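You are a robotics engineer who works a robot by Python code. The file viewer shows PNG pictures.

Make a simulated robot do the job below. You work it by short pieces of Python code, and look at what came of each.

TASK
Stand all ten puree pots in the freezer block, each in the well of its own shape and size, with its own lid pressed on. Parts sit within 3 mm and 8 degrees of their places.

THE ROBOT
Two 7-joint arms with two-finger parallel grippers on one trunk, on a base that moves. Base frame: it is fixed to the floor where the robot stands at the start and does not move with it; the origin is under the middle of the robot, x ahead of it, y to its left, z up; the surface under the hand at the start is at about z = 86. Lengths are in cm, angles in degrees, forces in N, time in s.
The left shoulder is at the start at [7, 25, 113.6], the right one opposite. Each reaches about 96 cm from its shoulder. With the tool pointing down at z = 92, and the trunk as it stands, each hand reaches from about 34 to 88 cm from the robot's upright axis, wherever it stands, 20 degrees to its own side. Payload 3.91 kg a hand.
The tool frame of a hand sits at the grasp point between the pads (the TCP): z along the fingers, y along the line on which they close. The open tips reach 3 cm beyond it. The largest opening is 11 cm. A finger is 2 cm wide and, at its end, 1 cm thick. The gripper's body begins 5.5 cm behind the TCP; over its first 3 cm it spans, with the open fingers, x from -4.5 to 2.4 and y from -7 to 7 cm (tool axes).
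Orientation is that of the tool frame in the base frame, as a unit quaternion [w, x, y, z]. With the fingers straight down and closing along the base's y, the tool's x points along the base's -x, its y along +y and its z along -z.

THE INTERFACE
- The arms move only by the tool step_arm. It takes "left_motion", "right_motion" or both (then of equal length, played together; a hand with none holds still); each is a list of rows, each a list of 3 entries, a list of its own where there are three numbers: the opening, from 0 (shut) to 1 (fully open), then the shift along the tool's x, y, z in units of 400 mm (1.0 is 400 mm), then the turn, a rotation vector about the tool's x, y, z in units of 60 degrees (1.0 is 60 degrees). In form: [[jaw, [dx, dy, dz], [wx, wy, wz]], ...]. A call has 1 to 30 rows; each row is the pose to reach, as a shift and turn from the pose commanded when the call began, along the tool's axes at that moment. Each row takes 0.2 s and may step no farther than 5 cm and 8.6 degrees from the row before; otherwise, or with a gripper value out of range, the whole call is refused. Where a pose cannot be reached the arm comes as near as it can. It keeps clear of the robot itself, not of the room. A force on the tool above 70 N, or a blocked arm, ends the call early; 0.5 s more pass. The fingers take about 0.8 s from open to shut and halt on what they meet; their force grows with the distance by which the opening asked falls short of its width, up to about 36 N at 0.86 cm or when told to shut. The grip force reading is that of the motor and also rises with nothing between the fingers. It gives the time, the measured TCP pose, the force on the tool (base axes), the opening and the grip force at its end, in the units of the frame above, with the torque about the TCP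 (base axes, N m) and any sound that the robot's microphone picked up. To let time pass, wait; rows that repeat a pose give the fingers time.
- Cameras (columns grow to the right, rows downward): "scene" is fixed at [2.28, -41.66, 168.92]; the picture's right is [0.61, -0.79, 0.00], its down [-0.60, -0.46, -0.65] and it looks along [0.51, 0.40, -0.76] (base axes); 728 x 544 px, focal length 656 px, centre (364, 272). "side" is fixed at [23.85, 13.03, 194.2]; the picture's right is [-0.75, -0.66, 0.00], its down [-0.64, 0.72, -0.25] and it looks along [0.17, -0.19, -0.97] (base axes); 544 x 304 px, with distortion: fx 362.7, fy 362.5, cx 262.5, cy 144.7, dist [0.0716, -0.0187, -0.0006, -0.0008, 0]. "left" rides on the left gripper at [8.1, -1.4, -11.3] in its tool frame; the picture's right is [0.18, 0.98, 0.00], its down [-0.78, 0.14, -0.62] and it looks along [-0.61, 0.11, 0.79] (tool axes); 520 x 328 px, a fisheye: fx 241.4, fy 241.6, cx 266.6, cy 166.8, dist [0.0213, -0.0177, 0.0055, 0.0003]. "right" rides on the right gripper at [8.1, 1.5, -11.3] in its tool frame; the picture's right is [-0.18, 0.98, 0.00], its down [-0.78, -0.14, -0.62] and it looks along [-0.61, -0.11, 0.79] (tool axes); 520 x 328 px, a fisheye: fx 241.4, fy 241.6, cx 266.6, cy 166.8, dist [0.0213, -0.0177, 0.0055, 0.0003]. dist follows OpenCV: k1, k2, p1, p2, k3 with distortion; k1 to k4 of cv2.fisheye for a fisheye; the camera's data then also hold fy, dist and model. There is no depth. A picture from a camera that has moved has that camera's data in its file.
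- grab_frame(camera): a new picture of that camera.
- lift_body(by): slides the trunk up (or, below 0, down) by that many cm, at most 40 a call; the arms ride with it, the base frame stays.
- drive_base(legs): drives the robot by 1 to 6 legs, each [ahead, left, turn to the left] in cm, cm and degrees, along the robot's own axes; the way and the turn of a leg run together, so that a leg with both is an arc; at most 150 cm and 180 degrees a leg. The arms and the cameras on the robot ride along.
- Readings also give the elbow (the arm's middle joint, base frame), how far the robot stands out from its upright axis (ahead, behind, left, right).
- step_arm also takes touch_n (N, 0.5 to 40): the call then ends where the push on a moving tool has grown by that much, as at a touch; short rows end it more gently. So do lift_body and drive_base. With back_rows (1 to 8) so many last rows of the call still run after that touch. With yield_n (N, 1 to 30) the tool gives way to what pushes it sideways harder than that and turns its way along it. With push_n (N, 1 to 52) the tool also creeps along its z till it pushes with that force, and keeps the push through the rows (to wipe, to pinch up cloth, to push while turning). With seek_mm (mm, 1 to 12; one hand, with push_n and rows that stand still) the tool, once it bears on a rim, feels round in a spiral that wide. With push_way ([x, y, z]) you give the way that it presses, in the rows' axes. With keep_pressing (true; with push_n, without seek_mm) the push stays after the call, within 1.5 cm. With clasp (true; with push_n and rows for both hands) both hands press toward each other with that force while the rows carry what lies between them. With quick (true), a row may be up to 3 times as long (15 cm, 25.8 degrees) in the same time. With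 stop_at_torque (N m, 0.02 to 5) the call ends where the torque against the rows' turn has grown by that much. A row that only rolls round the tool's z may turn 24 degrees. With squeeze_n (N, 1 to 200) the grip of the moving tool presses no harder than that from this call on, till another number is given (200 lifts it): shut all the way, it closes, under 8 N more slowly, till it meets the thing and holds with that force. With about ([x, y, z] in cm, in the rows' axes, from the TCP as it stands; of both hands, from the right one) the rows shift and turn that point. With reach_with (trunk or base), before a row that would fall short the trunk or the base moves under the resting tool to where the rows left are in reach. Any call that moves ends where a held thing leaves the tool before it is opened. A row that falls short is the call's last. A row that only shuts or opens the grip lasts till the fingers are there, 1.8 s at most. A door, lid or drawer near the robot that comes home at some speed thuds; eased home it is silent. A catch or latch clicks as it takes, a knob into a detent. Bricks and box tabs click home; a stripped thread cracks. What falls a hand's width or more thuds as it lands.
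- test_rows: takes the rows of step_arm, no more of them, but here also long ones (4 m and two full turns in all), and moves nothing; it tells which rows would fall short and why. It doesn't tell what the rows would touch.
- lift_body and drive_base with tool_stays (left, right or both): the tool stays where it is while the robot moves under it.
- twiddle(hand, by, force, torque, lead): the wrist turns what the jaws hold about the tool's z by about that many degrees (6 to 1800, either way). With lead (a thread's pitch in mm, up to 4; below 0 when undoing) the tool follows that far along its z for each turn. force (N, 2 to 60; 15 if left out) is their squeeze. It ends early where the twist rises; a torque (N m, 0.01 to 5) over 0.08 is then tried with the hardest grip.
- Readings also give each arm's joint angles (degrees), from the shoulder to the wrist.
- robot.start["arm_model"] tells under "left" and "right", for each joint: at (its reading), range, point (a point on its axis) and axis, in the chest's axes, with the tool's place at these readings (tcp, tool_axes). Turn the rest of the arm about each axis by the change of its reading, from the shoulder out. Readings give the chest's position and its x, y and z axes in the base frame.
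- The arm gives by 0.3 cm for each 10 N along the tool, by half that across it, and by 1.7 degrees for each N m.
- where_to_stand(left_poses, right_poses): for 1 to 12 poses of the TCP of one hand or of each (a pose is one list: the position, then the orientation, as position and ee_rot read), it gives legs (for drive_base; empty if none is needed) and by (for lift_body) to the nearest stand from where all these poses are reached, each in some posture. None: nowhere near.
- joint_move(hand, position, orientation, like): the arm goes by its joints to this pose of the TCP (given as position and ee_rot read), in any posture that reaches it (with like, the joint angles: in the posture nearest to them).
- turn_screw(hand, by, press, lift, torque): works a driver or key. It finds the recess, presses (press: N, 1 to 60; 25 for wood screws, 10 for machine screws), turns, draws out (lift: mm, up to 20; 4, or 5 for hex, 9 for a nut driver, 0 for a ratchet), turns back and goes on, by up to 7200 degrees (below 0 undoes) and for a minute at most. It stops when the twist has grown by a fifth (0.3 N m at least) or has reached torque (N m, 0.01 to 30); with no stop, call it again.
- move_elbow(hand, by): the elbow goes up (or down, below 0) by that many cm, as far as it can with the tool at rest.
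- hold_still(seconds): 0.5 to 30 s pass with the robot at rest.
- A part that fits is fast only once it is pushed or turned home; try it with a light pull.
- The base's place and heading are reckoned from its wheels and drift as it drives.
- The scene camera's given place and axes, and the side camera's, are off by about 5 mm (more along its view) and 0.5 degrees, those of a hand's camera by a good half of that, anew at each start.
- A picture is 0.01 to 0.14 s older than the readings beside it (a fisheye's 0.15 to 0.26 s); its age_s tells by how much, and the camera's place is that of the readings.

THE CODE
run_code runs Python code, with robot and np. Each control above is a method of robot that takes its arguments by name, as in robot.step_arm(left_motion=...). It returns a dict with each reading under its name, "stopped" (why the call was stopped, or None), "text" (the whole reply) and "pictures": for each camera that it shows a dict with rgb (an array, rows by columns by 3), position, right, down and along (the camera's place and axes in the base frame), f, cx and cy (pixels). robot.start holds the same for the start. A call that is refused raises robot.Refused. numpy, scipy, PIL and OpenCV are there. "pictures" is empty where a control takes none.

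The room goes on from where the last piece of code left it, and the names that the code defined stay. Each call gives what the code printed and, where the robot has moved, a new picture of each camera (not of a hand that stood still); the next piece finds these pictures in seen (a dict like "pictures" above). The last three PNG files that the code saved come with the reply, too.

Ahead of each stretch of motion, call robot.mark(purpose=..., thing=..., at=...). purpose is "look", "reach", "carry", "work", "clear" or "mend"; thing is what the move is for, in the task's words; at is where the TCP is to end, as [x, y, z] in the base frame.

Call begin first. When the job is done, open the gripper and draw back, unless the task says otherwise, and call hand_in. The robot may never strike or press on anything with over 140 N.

Request:
begin()

```text
The code runs in /workdir/runs/start0.
time_s: 0.0
left_position: [60.01, 12.91, 121.23]
left_ee_rot: [-0.001, -0.001, 1.0, 0.001]
left_ft_force: [0.2, -0.3, 0.3]
left_torque: [-0.01, -0.02, 0.01]
left_grip_width: 11.0
left_finger_force: 0.1
left_joint angles: [106.0, 26.8, -72.9, 83.4, 102.5, -115.2, 61.7]
left_elbow: [42.2, 41.44, 124.25]
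right_position: [49.31, -32.3, 111.0]
right_ee_rot: [-0.001, 0.001, 1.0, 0.001]
right_ft_force: [-0.9, -0.3, -0.2]
right_torque: [-0.02, -0.02, 0.01]
right_grip_width: 11.0
right_finger_force: 0.1
right_joint angles: [88.9, 60.0, -61.6, 113.6, -78.9, 115.2, -124.1]
right_elbow: [28.82, -58.56, 114.4]
trunk travel left (down, up): [-57.1, 36.9]
robot x, y, heading: [-0.03, 0.2, -0.1]
stands out: [65.5, 29.0, 49.5, 67.1]
chest position: [0.44, -0.03, 113.65]
chest axes: [[1.0, 0.0, -0.0039], [0.0, 1.0, 0.0008], [0.0039, -0.0008, 1.0]]
at 0 s; pictures: scene, right, left, side
```

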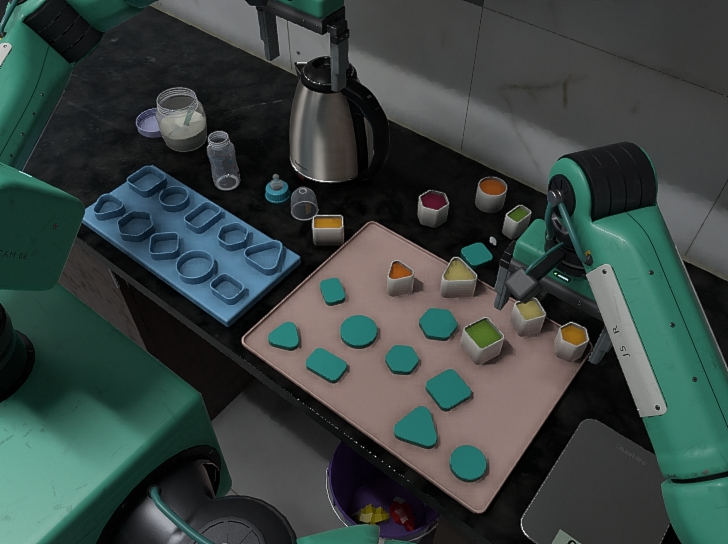

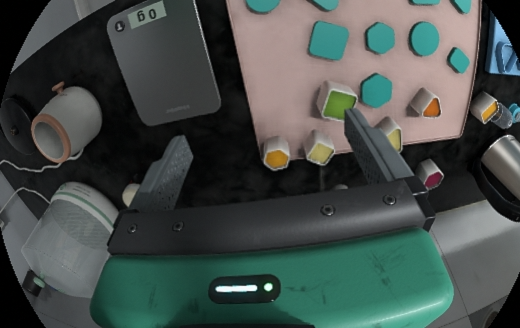

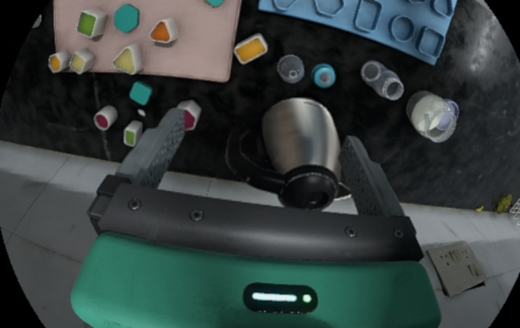

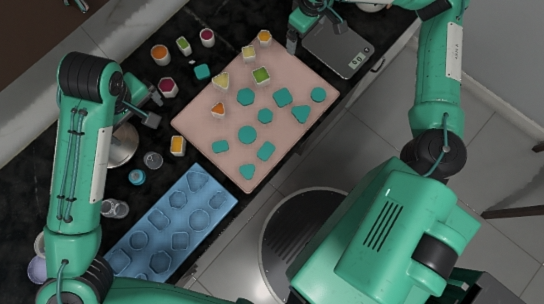

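```python
import numpy as np, cv2, os, pickle
from PIL import Image
print(robot.start.keys())
P=robot.start['pictures']
for k,v in P.items():
    print(k,{a:(b if a!='rgb' else b.shape) for a,b in v.items()})
print(robot.start['arm_model'])
def up(img,box,s,name):
    x0,y0,x1,y1=box
    c=cv2.resize(img[y0:y1,x0:x1],None,fx=s,fy=s,interpolation=cv2.INTER_CUBIC)
    Image.fromarray(c).save(name)
up(P['scene']['rgb'],(70,140,320,340),5,'a.png')
up(P['scene']['rgb'],(290,160,620,380),4,'b.png')
up(P['scene']['rgb'],(240,260,560,520),4,'c.png')
```

```text
dict_keys(['stopped', 'text', 'time_s', 'left_position', 'left_ee_rot', 'left_ft_force', 'left_torque', 'left_grip_width', 'left_finger_force', 'left_joint angles', 'left_elbow', 'right_position', 'right_ee_rot', 'right_ft_force', 'right_torque', 'right_grip_width', 'right_finger_force', 'right_joint angles', 'right_elbow', 'trunk travel left (down, up)', 'robot x, y, heading', 'stands out', 'chest position', 'chest axes', 'pictures', 'arm_model'])
scene {'position': array([  2.28, -41.66, 168.92]), 'right': array([ 0.6103, -0.7922,  0.    ]), 'down': array([-0.6027, -0.4643, -0.649 ]), 'along': array([ 0.5141,  0.3961, -0.7608]), 'f': 656.4, 'cx': 364.0, 'cy': 272.0, 'age_s': 0.123, 'rgb': (544, 728, 3)}
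right {'position': array([ 41.15, -30.86, 122.27]), 'right': array([0.1767, 0.9843, 0.0016]), 'down': array([ 0.7763, -0.1403,  0.6144]), 'along': array([ 0.605 , -0.1073, -0.789 ]), 'f': 241.4, 'cx': 266.6, 'cy': 166.8, 'fy': 241.6, 'dist': array([ 0.0213, -0.0177,  0.0055,  0.0003]), 'model': 'fisheye', 'age_s': 0.237, 'rgb': (328, 520, 3)}
left {'position': array([ 51.93,  11.49, 132.44]), 'right': array([-0.1791,  0.9839,  0.0018]), 'down': array([0.7769, 0.1403, 0.6139]), 'along': array([ 0.6036,  0.1114, -0.7894]), 'f': 241.4, 'cx': 266.6, 'cy': 166.8, 'fy': 241.6, 'dist': array([ 0.0213, -0.0177,  0.0055,  0.0003]), 'model': 'fisheye', 'age_s': 0.244, 'rgb': (328, 520, 3)}
side {'position': array([ 23.85,  13.03, 194.2 ]), 'right': array([-0.7473, -0.6645,  0.    ]), 'down': array([-0.6432,  0.7234, -0.2512]), 'along': array([ 0.1669, -0.1877, -0.9679]), 'f': 362.7, 'cx': 262.5, 'cy': 144.7, 'fy': 362.5, 'dist': array([ 0.0716, -0.0187, -0.0006, -0.0008,  0.    ]), 'model': 'radial', 'age_s': 0.086, 'rgb': (304, 544, 3)}
{'left': {'at': [106.02, 26.8, -72.88, 83.43, 102.55, -115.24, 61.69], 'range': [[-66.0, 170.0], [-23.0, 147.0], [-147.0, 147.0], [2.0, 144.0], [-164.0, 164.0], [-115.0, 115.0], [-172.0, 172.0]], 'point': [[6.55, 17.53, 0.05], [6.55, 25.09, 0.04], [16.83, 30.5, 3.03], [41.49, 41.43, 10.82], [48.18, 33.1, 16.31], [58.92, 13.08, 27.13], [58.96, 13.08, 21.63]], 'axis': [[0.0, -1.0, 0.0008], [-0.2798, 0.0008, 0.96], [-0.857, -0.451, -0.2494], [0.3948, -0.2634, -0.8802], [-0.4271, 0.7956, -0.4297], [-0.8798, -0.4753, -0.0056], [-0.0067, 0.0006, 1.0]], 'slides': [False, False, False, False, False, False, False], 'tcp': [59.05, 13.07, 8.13], 'tool_axes': [[-1.0, -0.0013, -0.0067], [-0.0013, 1.0, -0.0006], [0.0067, -0.0006, -1.0]]}, 'right': {'at': [88.92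, 59.97, -61.56, 113.57, -78.93, 115.2, -124.09], 'range': [[-66.0, 170.0], [-23.0, 147.0], [-147.0, 147.0], [2.0, 144.0], [-164.0, 164.0], [-115.0, 115.0], [-172.0, 172.0]], 'point': [[6.55, -17.35, 0.07], [6.55, -24.91, 0.08], [12.56, -35.3, 0.0], [28.1, -58.66, 0.74], [35.6, -51.02, 6.17], [48.29, -32.15, 16.95], [48.32, -32.15, 11.45]], 'axis': [[0.0, -1.0, 0.0008], [-0.0149, -0.0008, -0.9999], [0.5004, -0.8658, -0.0068], [-0.3992, -0.2376, 0.8855], [0.5041, 0.7498, 0.4285], [-0.8282, 0.5604, -0.0062], [0.0069, -0.0009, -1.0]], 'slides': [False, False, False, False, False, False, False], 'tcp': [48.42, -32.17, -2.05], 'tool_axes': [[-1.0, -0.0001, -0.0069], [-0.0001, 1.0, -0.0009], [0.0069, -0.0009, -1.0]]}}
at 0 s; pictures: a.png, b.png, c.png
```

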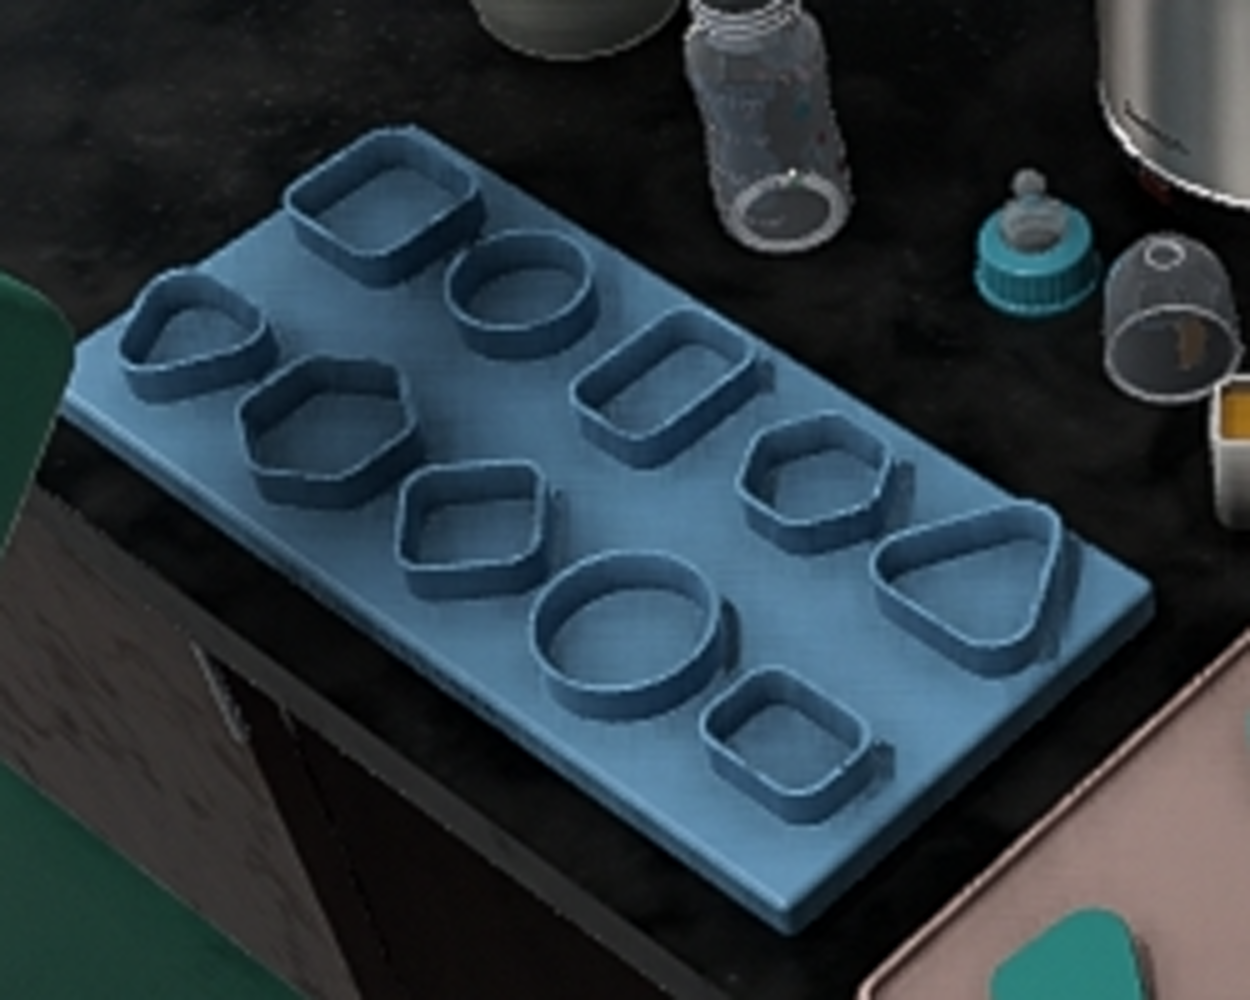

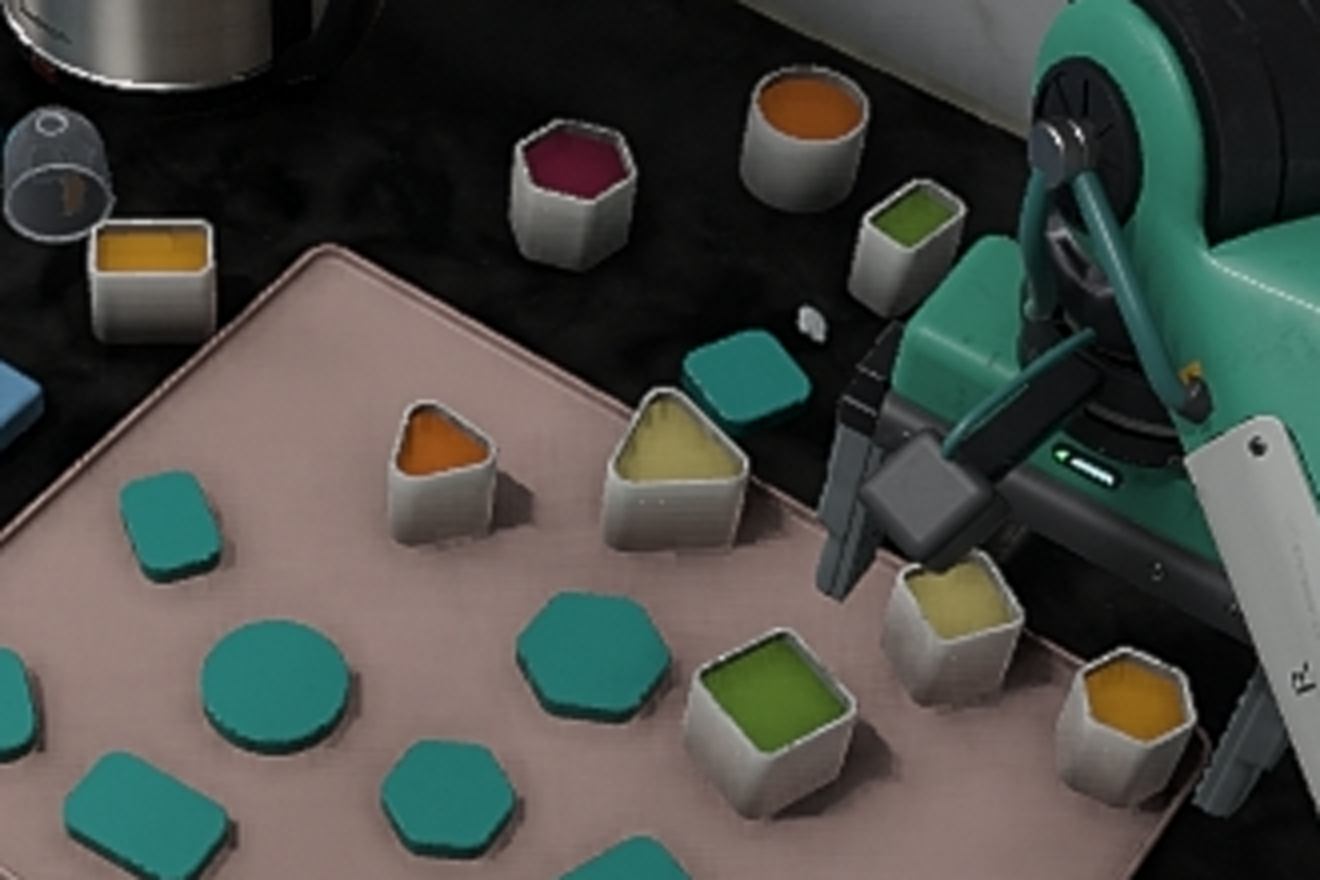

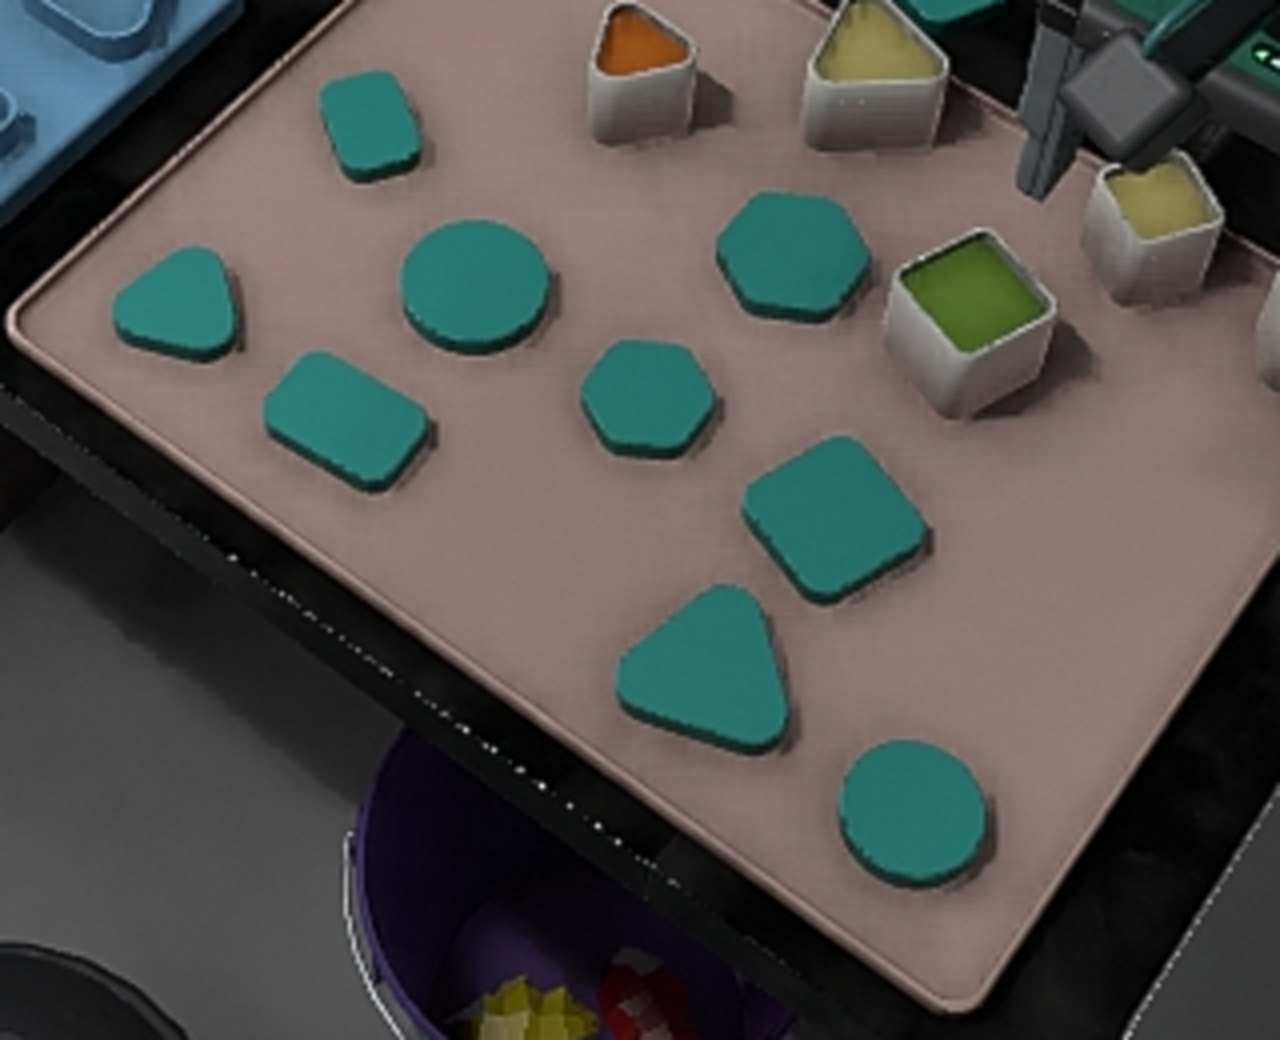

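```python
lib = r'''
import numpy as np, cv2, pickle
from PIL import Image
from scipy.spatial.transform import Rotation as Rot
from scipy.optimize import least_squares, minimize
from scipy import ndimage as ndi
def up(img,box,s,name=None):
    x0,y0,x1,y1=box
    c=cv2.resize(np.clip(img,0,255).astype(np.uint8)[y0:y1,x0:x1],None,fx=s,fy=s,interpolation=cv2.INTER_CUBIC)
    if name: Image.fromarray(c).save(name)
    return c
def camR(c):
    R=np.array([c['right'],c['down'],c['along']],float)
    u,_,vt=np.linalg.svd(R); return u@vt
def proj(c,X):
    X=np.asarray(X,float); sh=X.shape[:-1]
    p=(X.reshape(-1,3)-c['position'])@camR(c).T
    fx=c['f']; fy=c.get('fy',fx); m=c.get('model')
    if m=='fisheye':
        r=np.hypot(p[:,0],p[:,1]); th=np.arctan2(r,p[:,2]); k=c['dist']
        td=th*(1+k[0]*th**2+k[1]*th**4+k[2]*th**6+k[3]*th**8)
        s=td/np.maximum(r,1e-9); x=p[:,0]*s; y=p[:,1]*s
    else:
        x=p[:,0]/p[:,2]; y=p[:,1]/p[:,2]
        if m=='radial':
            k1,k2,p1,p2,k3=c['dist']; r2=x*x+y*y; d=1+k1*r2+k2*r2**2+k3*r2**3
            x,y=x*d+2*p1*x*y+p2*(r2+2*x*x), y*d+p1*(r2+2*y*y)+2*p2*x*y
    return np.stack([fx*x+c['cx'],fy*y+c['cy']],-1).reshape(sh+(2,))
def rays(c,uv):
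    uv=np.asarray(uv,float); sh=uv.shape[:-1]; uv=uv.reshape(-1,2)
    fx=c['f']; fy=c.get('fy',fx); m=c.get('model')
    x=(uv[:,0]-c['cx'])/fx; y=(uv[:,1]-c['cy'])/fy
    if m=='fisheye':
        td=np.hypot(x,y); th=td.copy(); k=c['dist']
        for _ in range(15): th=td/(1+k[0]*th**2+k[1]*th**4+k[2]*th**6+k[3]*th**8)
        s=np.sin(th)/np.maximum(td,1e-9); d=np.stack([x*s,y*s,np.cos(th)],-1)
    else:
        if m=='radial':
            k1,k2,p1,p2,k3=c['dist']; x0,y0=x.copy(),y.copy()
            for _ in range(20):
                r2=x*x+y*y; dd=1+k1*r2+k2*r2**2+k3*r2**3
                x,y=(x0-2*p1*x*y-p2*(r2+2*x*x))/dd,(y0-p1*(r2+2*y*y)-2*p2*x*y)/dd
        d=np.stack([x,y,np.ones_like(x)],-1); d/=np.linalg.norm(d,axis=1,keepdims=True)
    return (d@camR(c)).reshape(sh+(3,))
def onz(c,uv,z):
    d=rays(c,uv); t=(z-c['position'][2])/d[...,2]
    return np.asarray(c['position'])+d*t[...,None]
def tri(obs):
    A=np.zeros((3,3)); b=np.zeros(3)
    for c,uv in obs:
        d=rays(c,uv); M=np.eye(3)-np.outer(d,d); A+=M; b+=M@c['position']
    X=np.linalg.solve(A,b)
    return X,[np.round(proj(c,X)-uv,1) for c,uv in obs]
def ortho(c,z,xr,yr,s,name=None,grid=0):
    # up = +x, left = +y
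    xs=xr[1]-(np.arange(int((xr[1]-xr[0])*s))+.5)/s; ys=yr[1]-(np.arange(int((yr[1]-yr[0])*s))+.5)/s
    X,Y=np.meshgrid(xs,ys,indexing='ij')
    uv=proj(c,np.stack([X,Y,np.full_like(X,z)],-1)).astype(np.float32)
    im=cv2.remap(c['rgb'].astype(np.float32),uv[...,0],uv[...,1],cv2.INTER_CUBIC)
    im=np.clip(im,0,255).astype(np.uint8)
    if grid:
        for x in np.arange(np.ceil(xr[0]/grid)*grid,xr[1],grid):
            r=int((xr[1]-x)*s); cv2.line(im,(0,r),(12,r),(255,255,0),1); cv2.putText(im,'%g'%x,(14,r+4),0,.4,(255,255,0),1)
            for y in np.arange(np.ceil(yr[0]/grid)*grid,yr[1],grid):
                cv2.circle(im,(int((yr[1]-y)*s),r),1,(255,255,0),-1)
        for y in np.arange(np.ceil(yr[0]/grid)*grid,yr[1],grid):
            q=int((yr[1]-y)*s); cv2.line(im,(q,0),(q,12),(255,255,0),1); cv2.putText(im,'%g'%y,(q-8,24),0,.4,(255,255,0),1)
    if name: Image.fromarray(im).save(name)
    return im
def save(im,name): Image.fromarray(np.clip(im,0,255).astype(np.uint8)).save(name)
'''
open('lib.py','w').write(lib); exec(lib)
def grab(cam,n=6):
    ims=[]
    for i in range(n):
        c=robot.grab_frame(camera=cam)['pictures'][cam]; ims.append(c['rgb'].astype(np.float32))
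    c=dict(c); c['rgb']=np.mean(ims,0); c['sd']=float(np.std(ims,0).mean()); return c
import time
t=time.time()
S0={k:grab(k,8) for k in ['scene','side','left','right']}
print(time.time()-t,{k:v['sd'] for k,v in S0.items()})
up(S0['side']['rgb'],(90,10,350,300),4,'a.png')
up(S0['left']['rgb'],(30,0,470,160),3,'b.png')
up(S0['right']['rgb'],(220,0,520,200),4,'c.png')
```

```text
14.638487100601196 {'scene': 0.6889499425888062, 'side': 0.6901755928993225, 'left': 1.1285490989685059, 'right': 2.3063554763793945}
at 0 s; pictures: a.png, b.png, c.png
```

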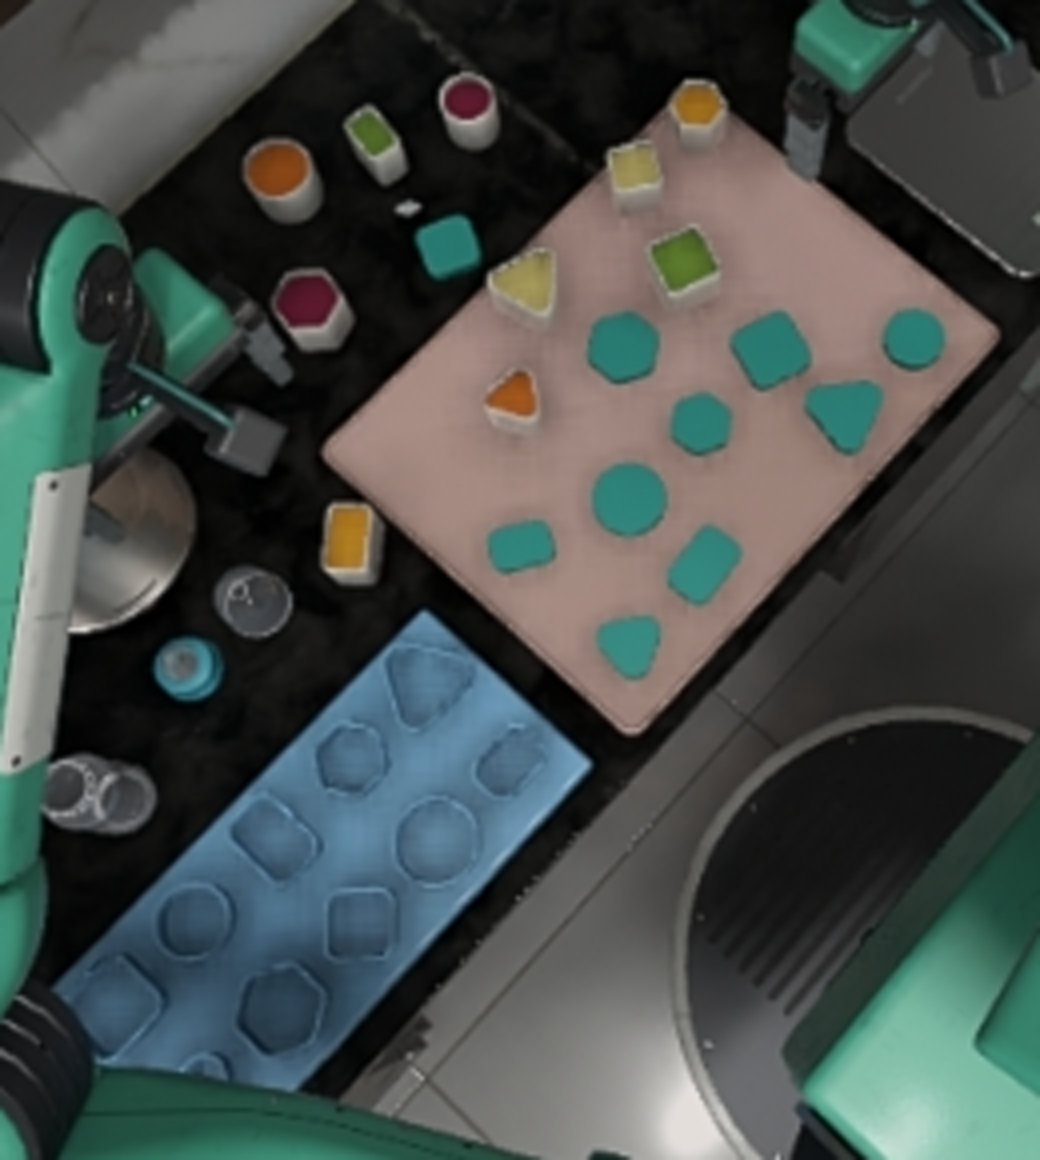

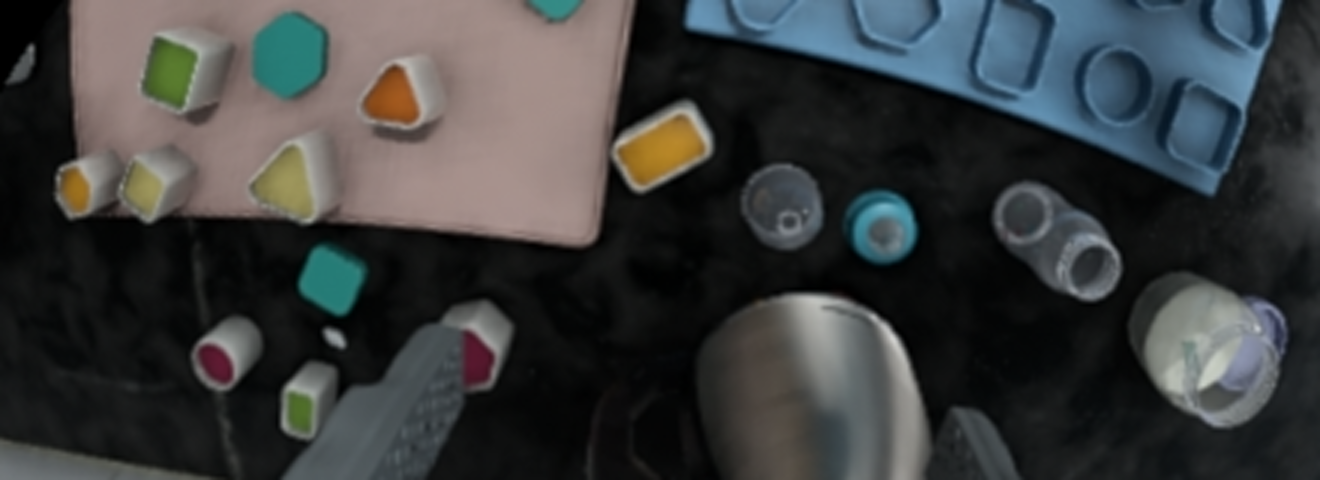

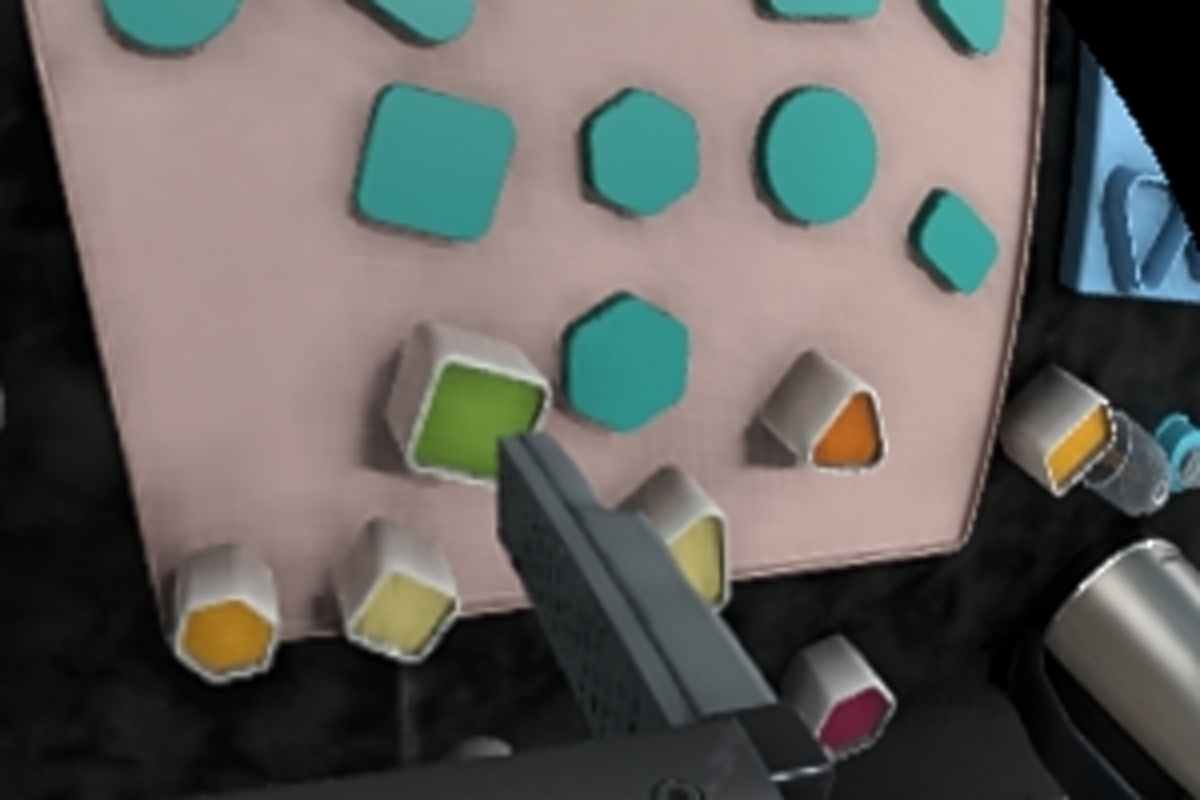

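```python
pickle.dump(S0,open('S0.pkl','wb'))
sc,sd,L,R=S0['scene'],S0['side'],S0['left'],S0['right']
def px(p,o,s): return (np.array(p,float)+.5)/s-.5+np.array(o)
# hex big lid centre
print(tri([(sc,px((593,649),(290,160),4)),(sd,px((622,345),(90,10),4)),(L,px((289,55),(30,0),3)),(R,px((630,366),(220,0),4))]))
print('green sq',tri([(sc,px((777,692),(290,160),4)),(sd,px((683,260),(90,10),4)),(L,px((169,73),(30,0),3)),(R,px((478,420),(220,0),4))]))
print('tri small',tri([(sc,px((440,443),(290,160),4)),(sd,px((514,395),(90,10),4)),(L,px((391,102),(30,0),3)),(R,px((853,439),(220,0),4))]))
print('rect big',tri([(sc,px((152,247),(290,160),4)),(sd,px((347,537),(90,10),4)),(L,px((662,151),(30,0),3)),(R,px((1083,445),(220,0),4))]))
print('well rd small',tri([(sc,px((520,280),(70,140),5)),(sd,px((195,922),(90,10),4)),(L,px((1120,88),(30,0),3))]))
print('block corner',tri([(sc,px((1153,583),(70,140),5)),(sd,px((425,610),(90,10),4)),(L,px((686,31),(30,0),3)),(R,px((1078,294),(220,0),4))]))
ortho(sc,87,(25,85),(-45,45),14,'a.png',5);ortho(sd,87,(25,85),(-45,45),14,'b.png',5);
```

```text
(array([ 56.05661792, -15.15873501,  87.84379783]), [array([3.9, 2.1]), array([0.3, 2.8]), array([-1.9,  1.6]), array([2.9, 1.5])])
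green sq (array([ 56.22960197, -22.56789303,  91.24346318]), [array([3.9, 2.2]), array([0.3, 2.7]), array([-1.5,  1. ]), array([3. , 2.4])])
tri small (array([58.52762262, -6.01292358, 91.17002088]), [array([3.5, 1.7]), array([0.2, 2.4]), array([-1.1,  0.9]), array([2.1, 1.6])])
rect big (array([60.07897099, 10.02562455, 90.78050628]), [array([2.4, 2. ]), array([0.5, 2.5]), array([-1.4,  1.3]), array([1.7, 2.1])])
well rd small (array([48.86612848, 35.62688563, 90.9217106 ]), [array([ 1.4, -0.5]), array([0.1, 0.8]), array([ 0.1, -0.2])])
block corner (array([53.00554451, 10.08857855, 88.25140009]), [array([2.8, 2.1]), array([-0.2,  1.9]), array([-1.5,  0.7]), array([2. , 1.1])])
at 0 s; pictures: a.png, b.png
```

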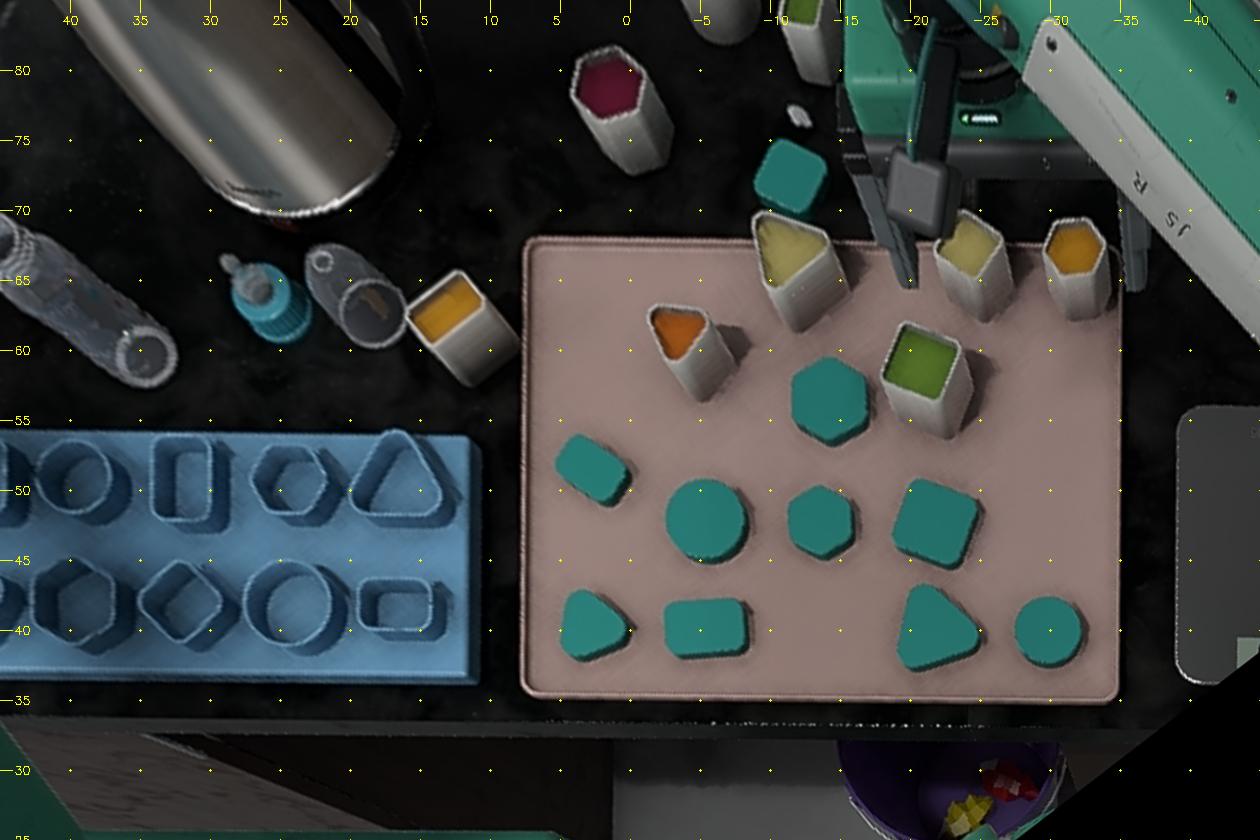

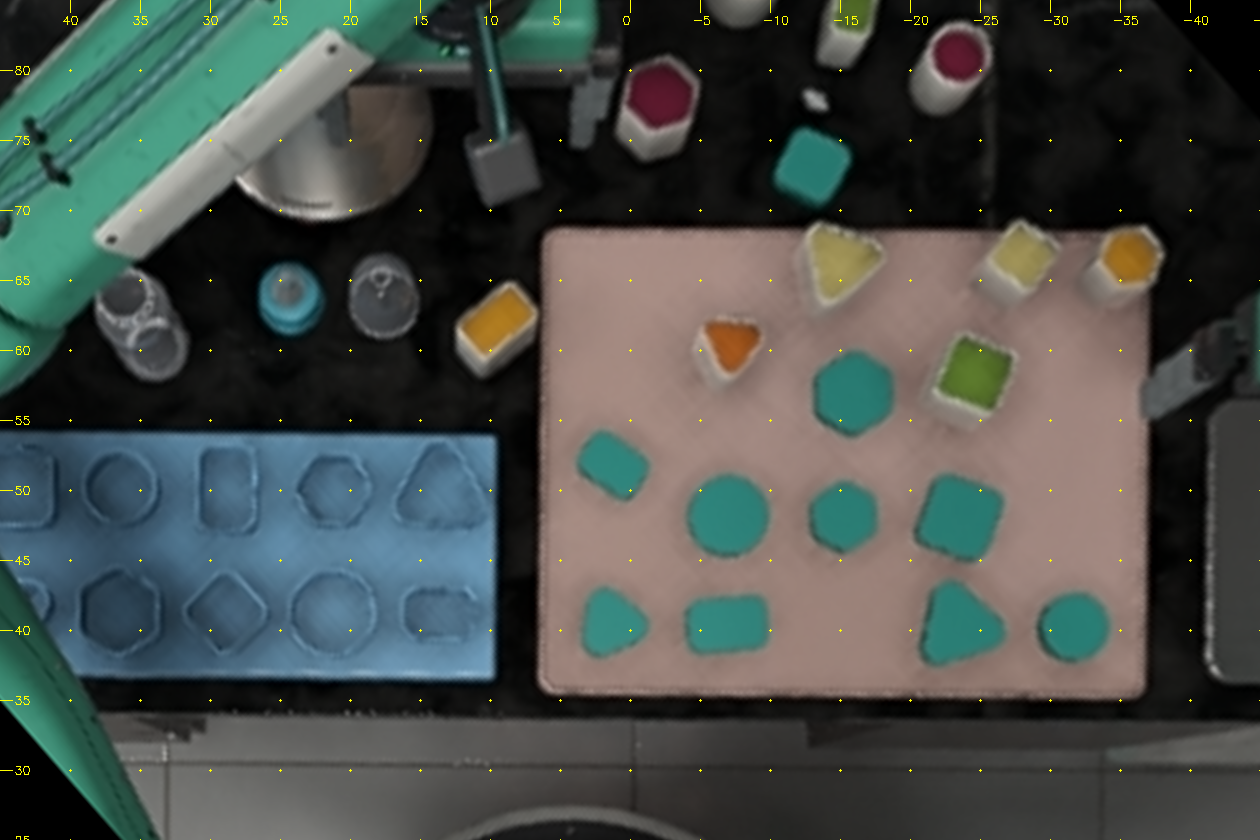

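```python
ortho(sc,90.3,(33,56),(7,51),30,'a.png',5)
ortho(L,90.3,(33,70),(5,58),24,'b.png',5)
print('bottle top',tri([(sc,np.array([218.,136])),(sd,px((68,787),(90,10),4)),(L,px((1092,268),(30,0),3))]))
print('kettle top',tri([(sc,np.array([322.,68])),(L,np.array([311.,193]))]))
print('jar top',tri([(sc,np.array([176.,98])),(L,px((1240,378),(30,0),3))]))
print('handle',tri([(sc,np.array([388.,130])),(L,np.array([227.,155]))]))
print('big circle',tri([(sc,px((812,103),(290,160),4)),(sd,px((277,167),(90,10),4))]))
print('small rect',tri([(sc,px((916,213),(290,160),4)),(sd,px((370,129),(90,10),4)),(L,px((299,414),(30,0),3))]))
print('small circ',tri([(sd,px((467,96),(90,10),4)),(L,px((214,365),(30,0),3))]))
print('big hex',tri([(sc,px((574,160),(290,160),4)),(sd,px((305,298),(90,10),4))]))
for z in (20,30,40): print('base rim',z,onz(sd,np.array([[259,245],[275,205],[305,187],[335,187],[263,275]]),z).round(1)[:,:2].tolist())
print('cabinet foot',onz(sc,np.array([[213,420],[252,378]]),0).round(1))
print('bucket',onz(sc,np.array([[327,480],[438,520]]),22).round(1))
up(sd['rgb']*1.3,(0,0,544,304),2.5,'c.png');
```

```text
bottle top (array([59.09666565, 33.42652961, 98.47576577]), [array([ 1.3, -0.4]), array([0.8, 0.9]), array([0.4, 0.8])])
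kettle top (array([ 73.05850714,  21.49480068, 109.18263705]), [array([ 0., -0.]), array([ 0., -0.])])
jar top (array([62.51061924, 48.19860911, 97.81437454]), [array([0.7, 0.6]), array([0.7, 0.2])])
handle (array([ 74.6498112 ,   9.22009328, 101.38508797]), [array([-0.7,  0.7]), array([-0.4,  0.9])])
big circle (array([84.4494295 , -7.39119619, 91.94580514]), [array([ 3.4, -2.2]), array([0.6, 2.3])])
small rect (array([ 81.49082275, -14.25076531,  91.27196022]), [array([ 3.3, -0.6]), array([0.5, 3.8]), array([-1.5,  2.4])])
small circ (array([ 79.90010017, -23.28008773,  88.27270131]), [array([1.4, 1.1]), array([0.1, 2.2])])
big hex (array([75.19142054, -1.16220254, 91.88103971]), [array([ 3.6, -2.2]), array([0.7, 2.3])])
base rim 20 [[23.3, 16.0], [29.8, -2.6], [24.6, -18.6], [13.9, -28.2], [13.4, 24.4]]
base rim 30 [[23.4, 15.8], [29.4, -1.7], [24.6, -16.8], [14.5, -25.8], [14.0, 23.8]]
base rim 40 [[23.4, 15.7], [29.1, -0.8], [24.5, -15.0], [15.1, -23.5], [14.6, 23.1]]
cabinet foot [[46.6 46.5  0. ]
 [63.3 47.4  0. ]]
bucket [[ 46.2   3.   22. ]
 [ 54.2 -22.5  22. ]]
at 0 s; pictures: a.png, b.png, c.png
```

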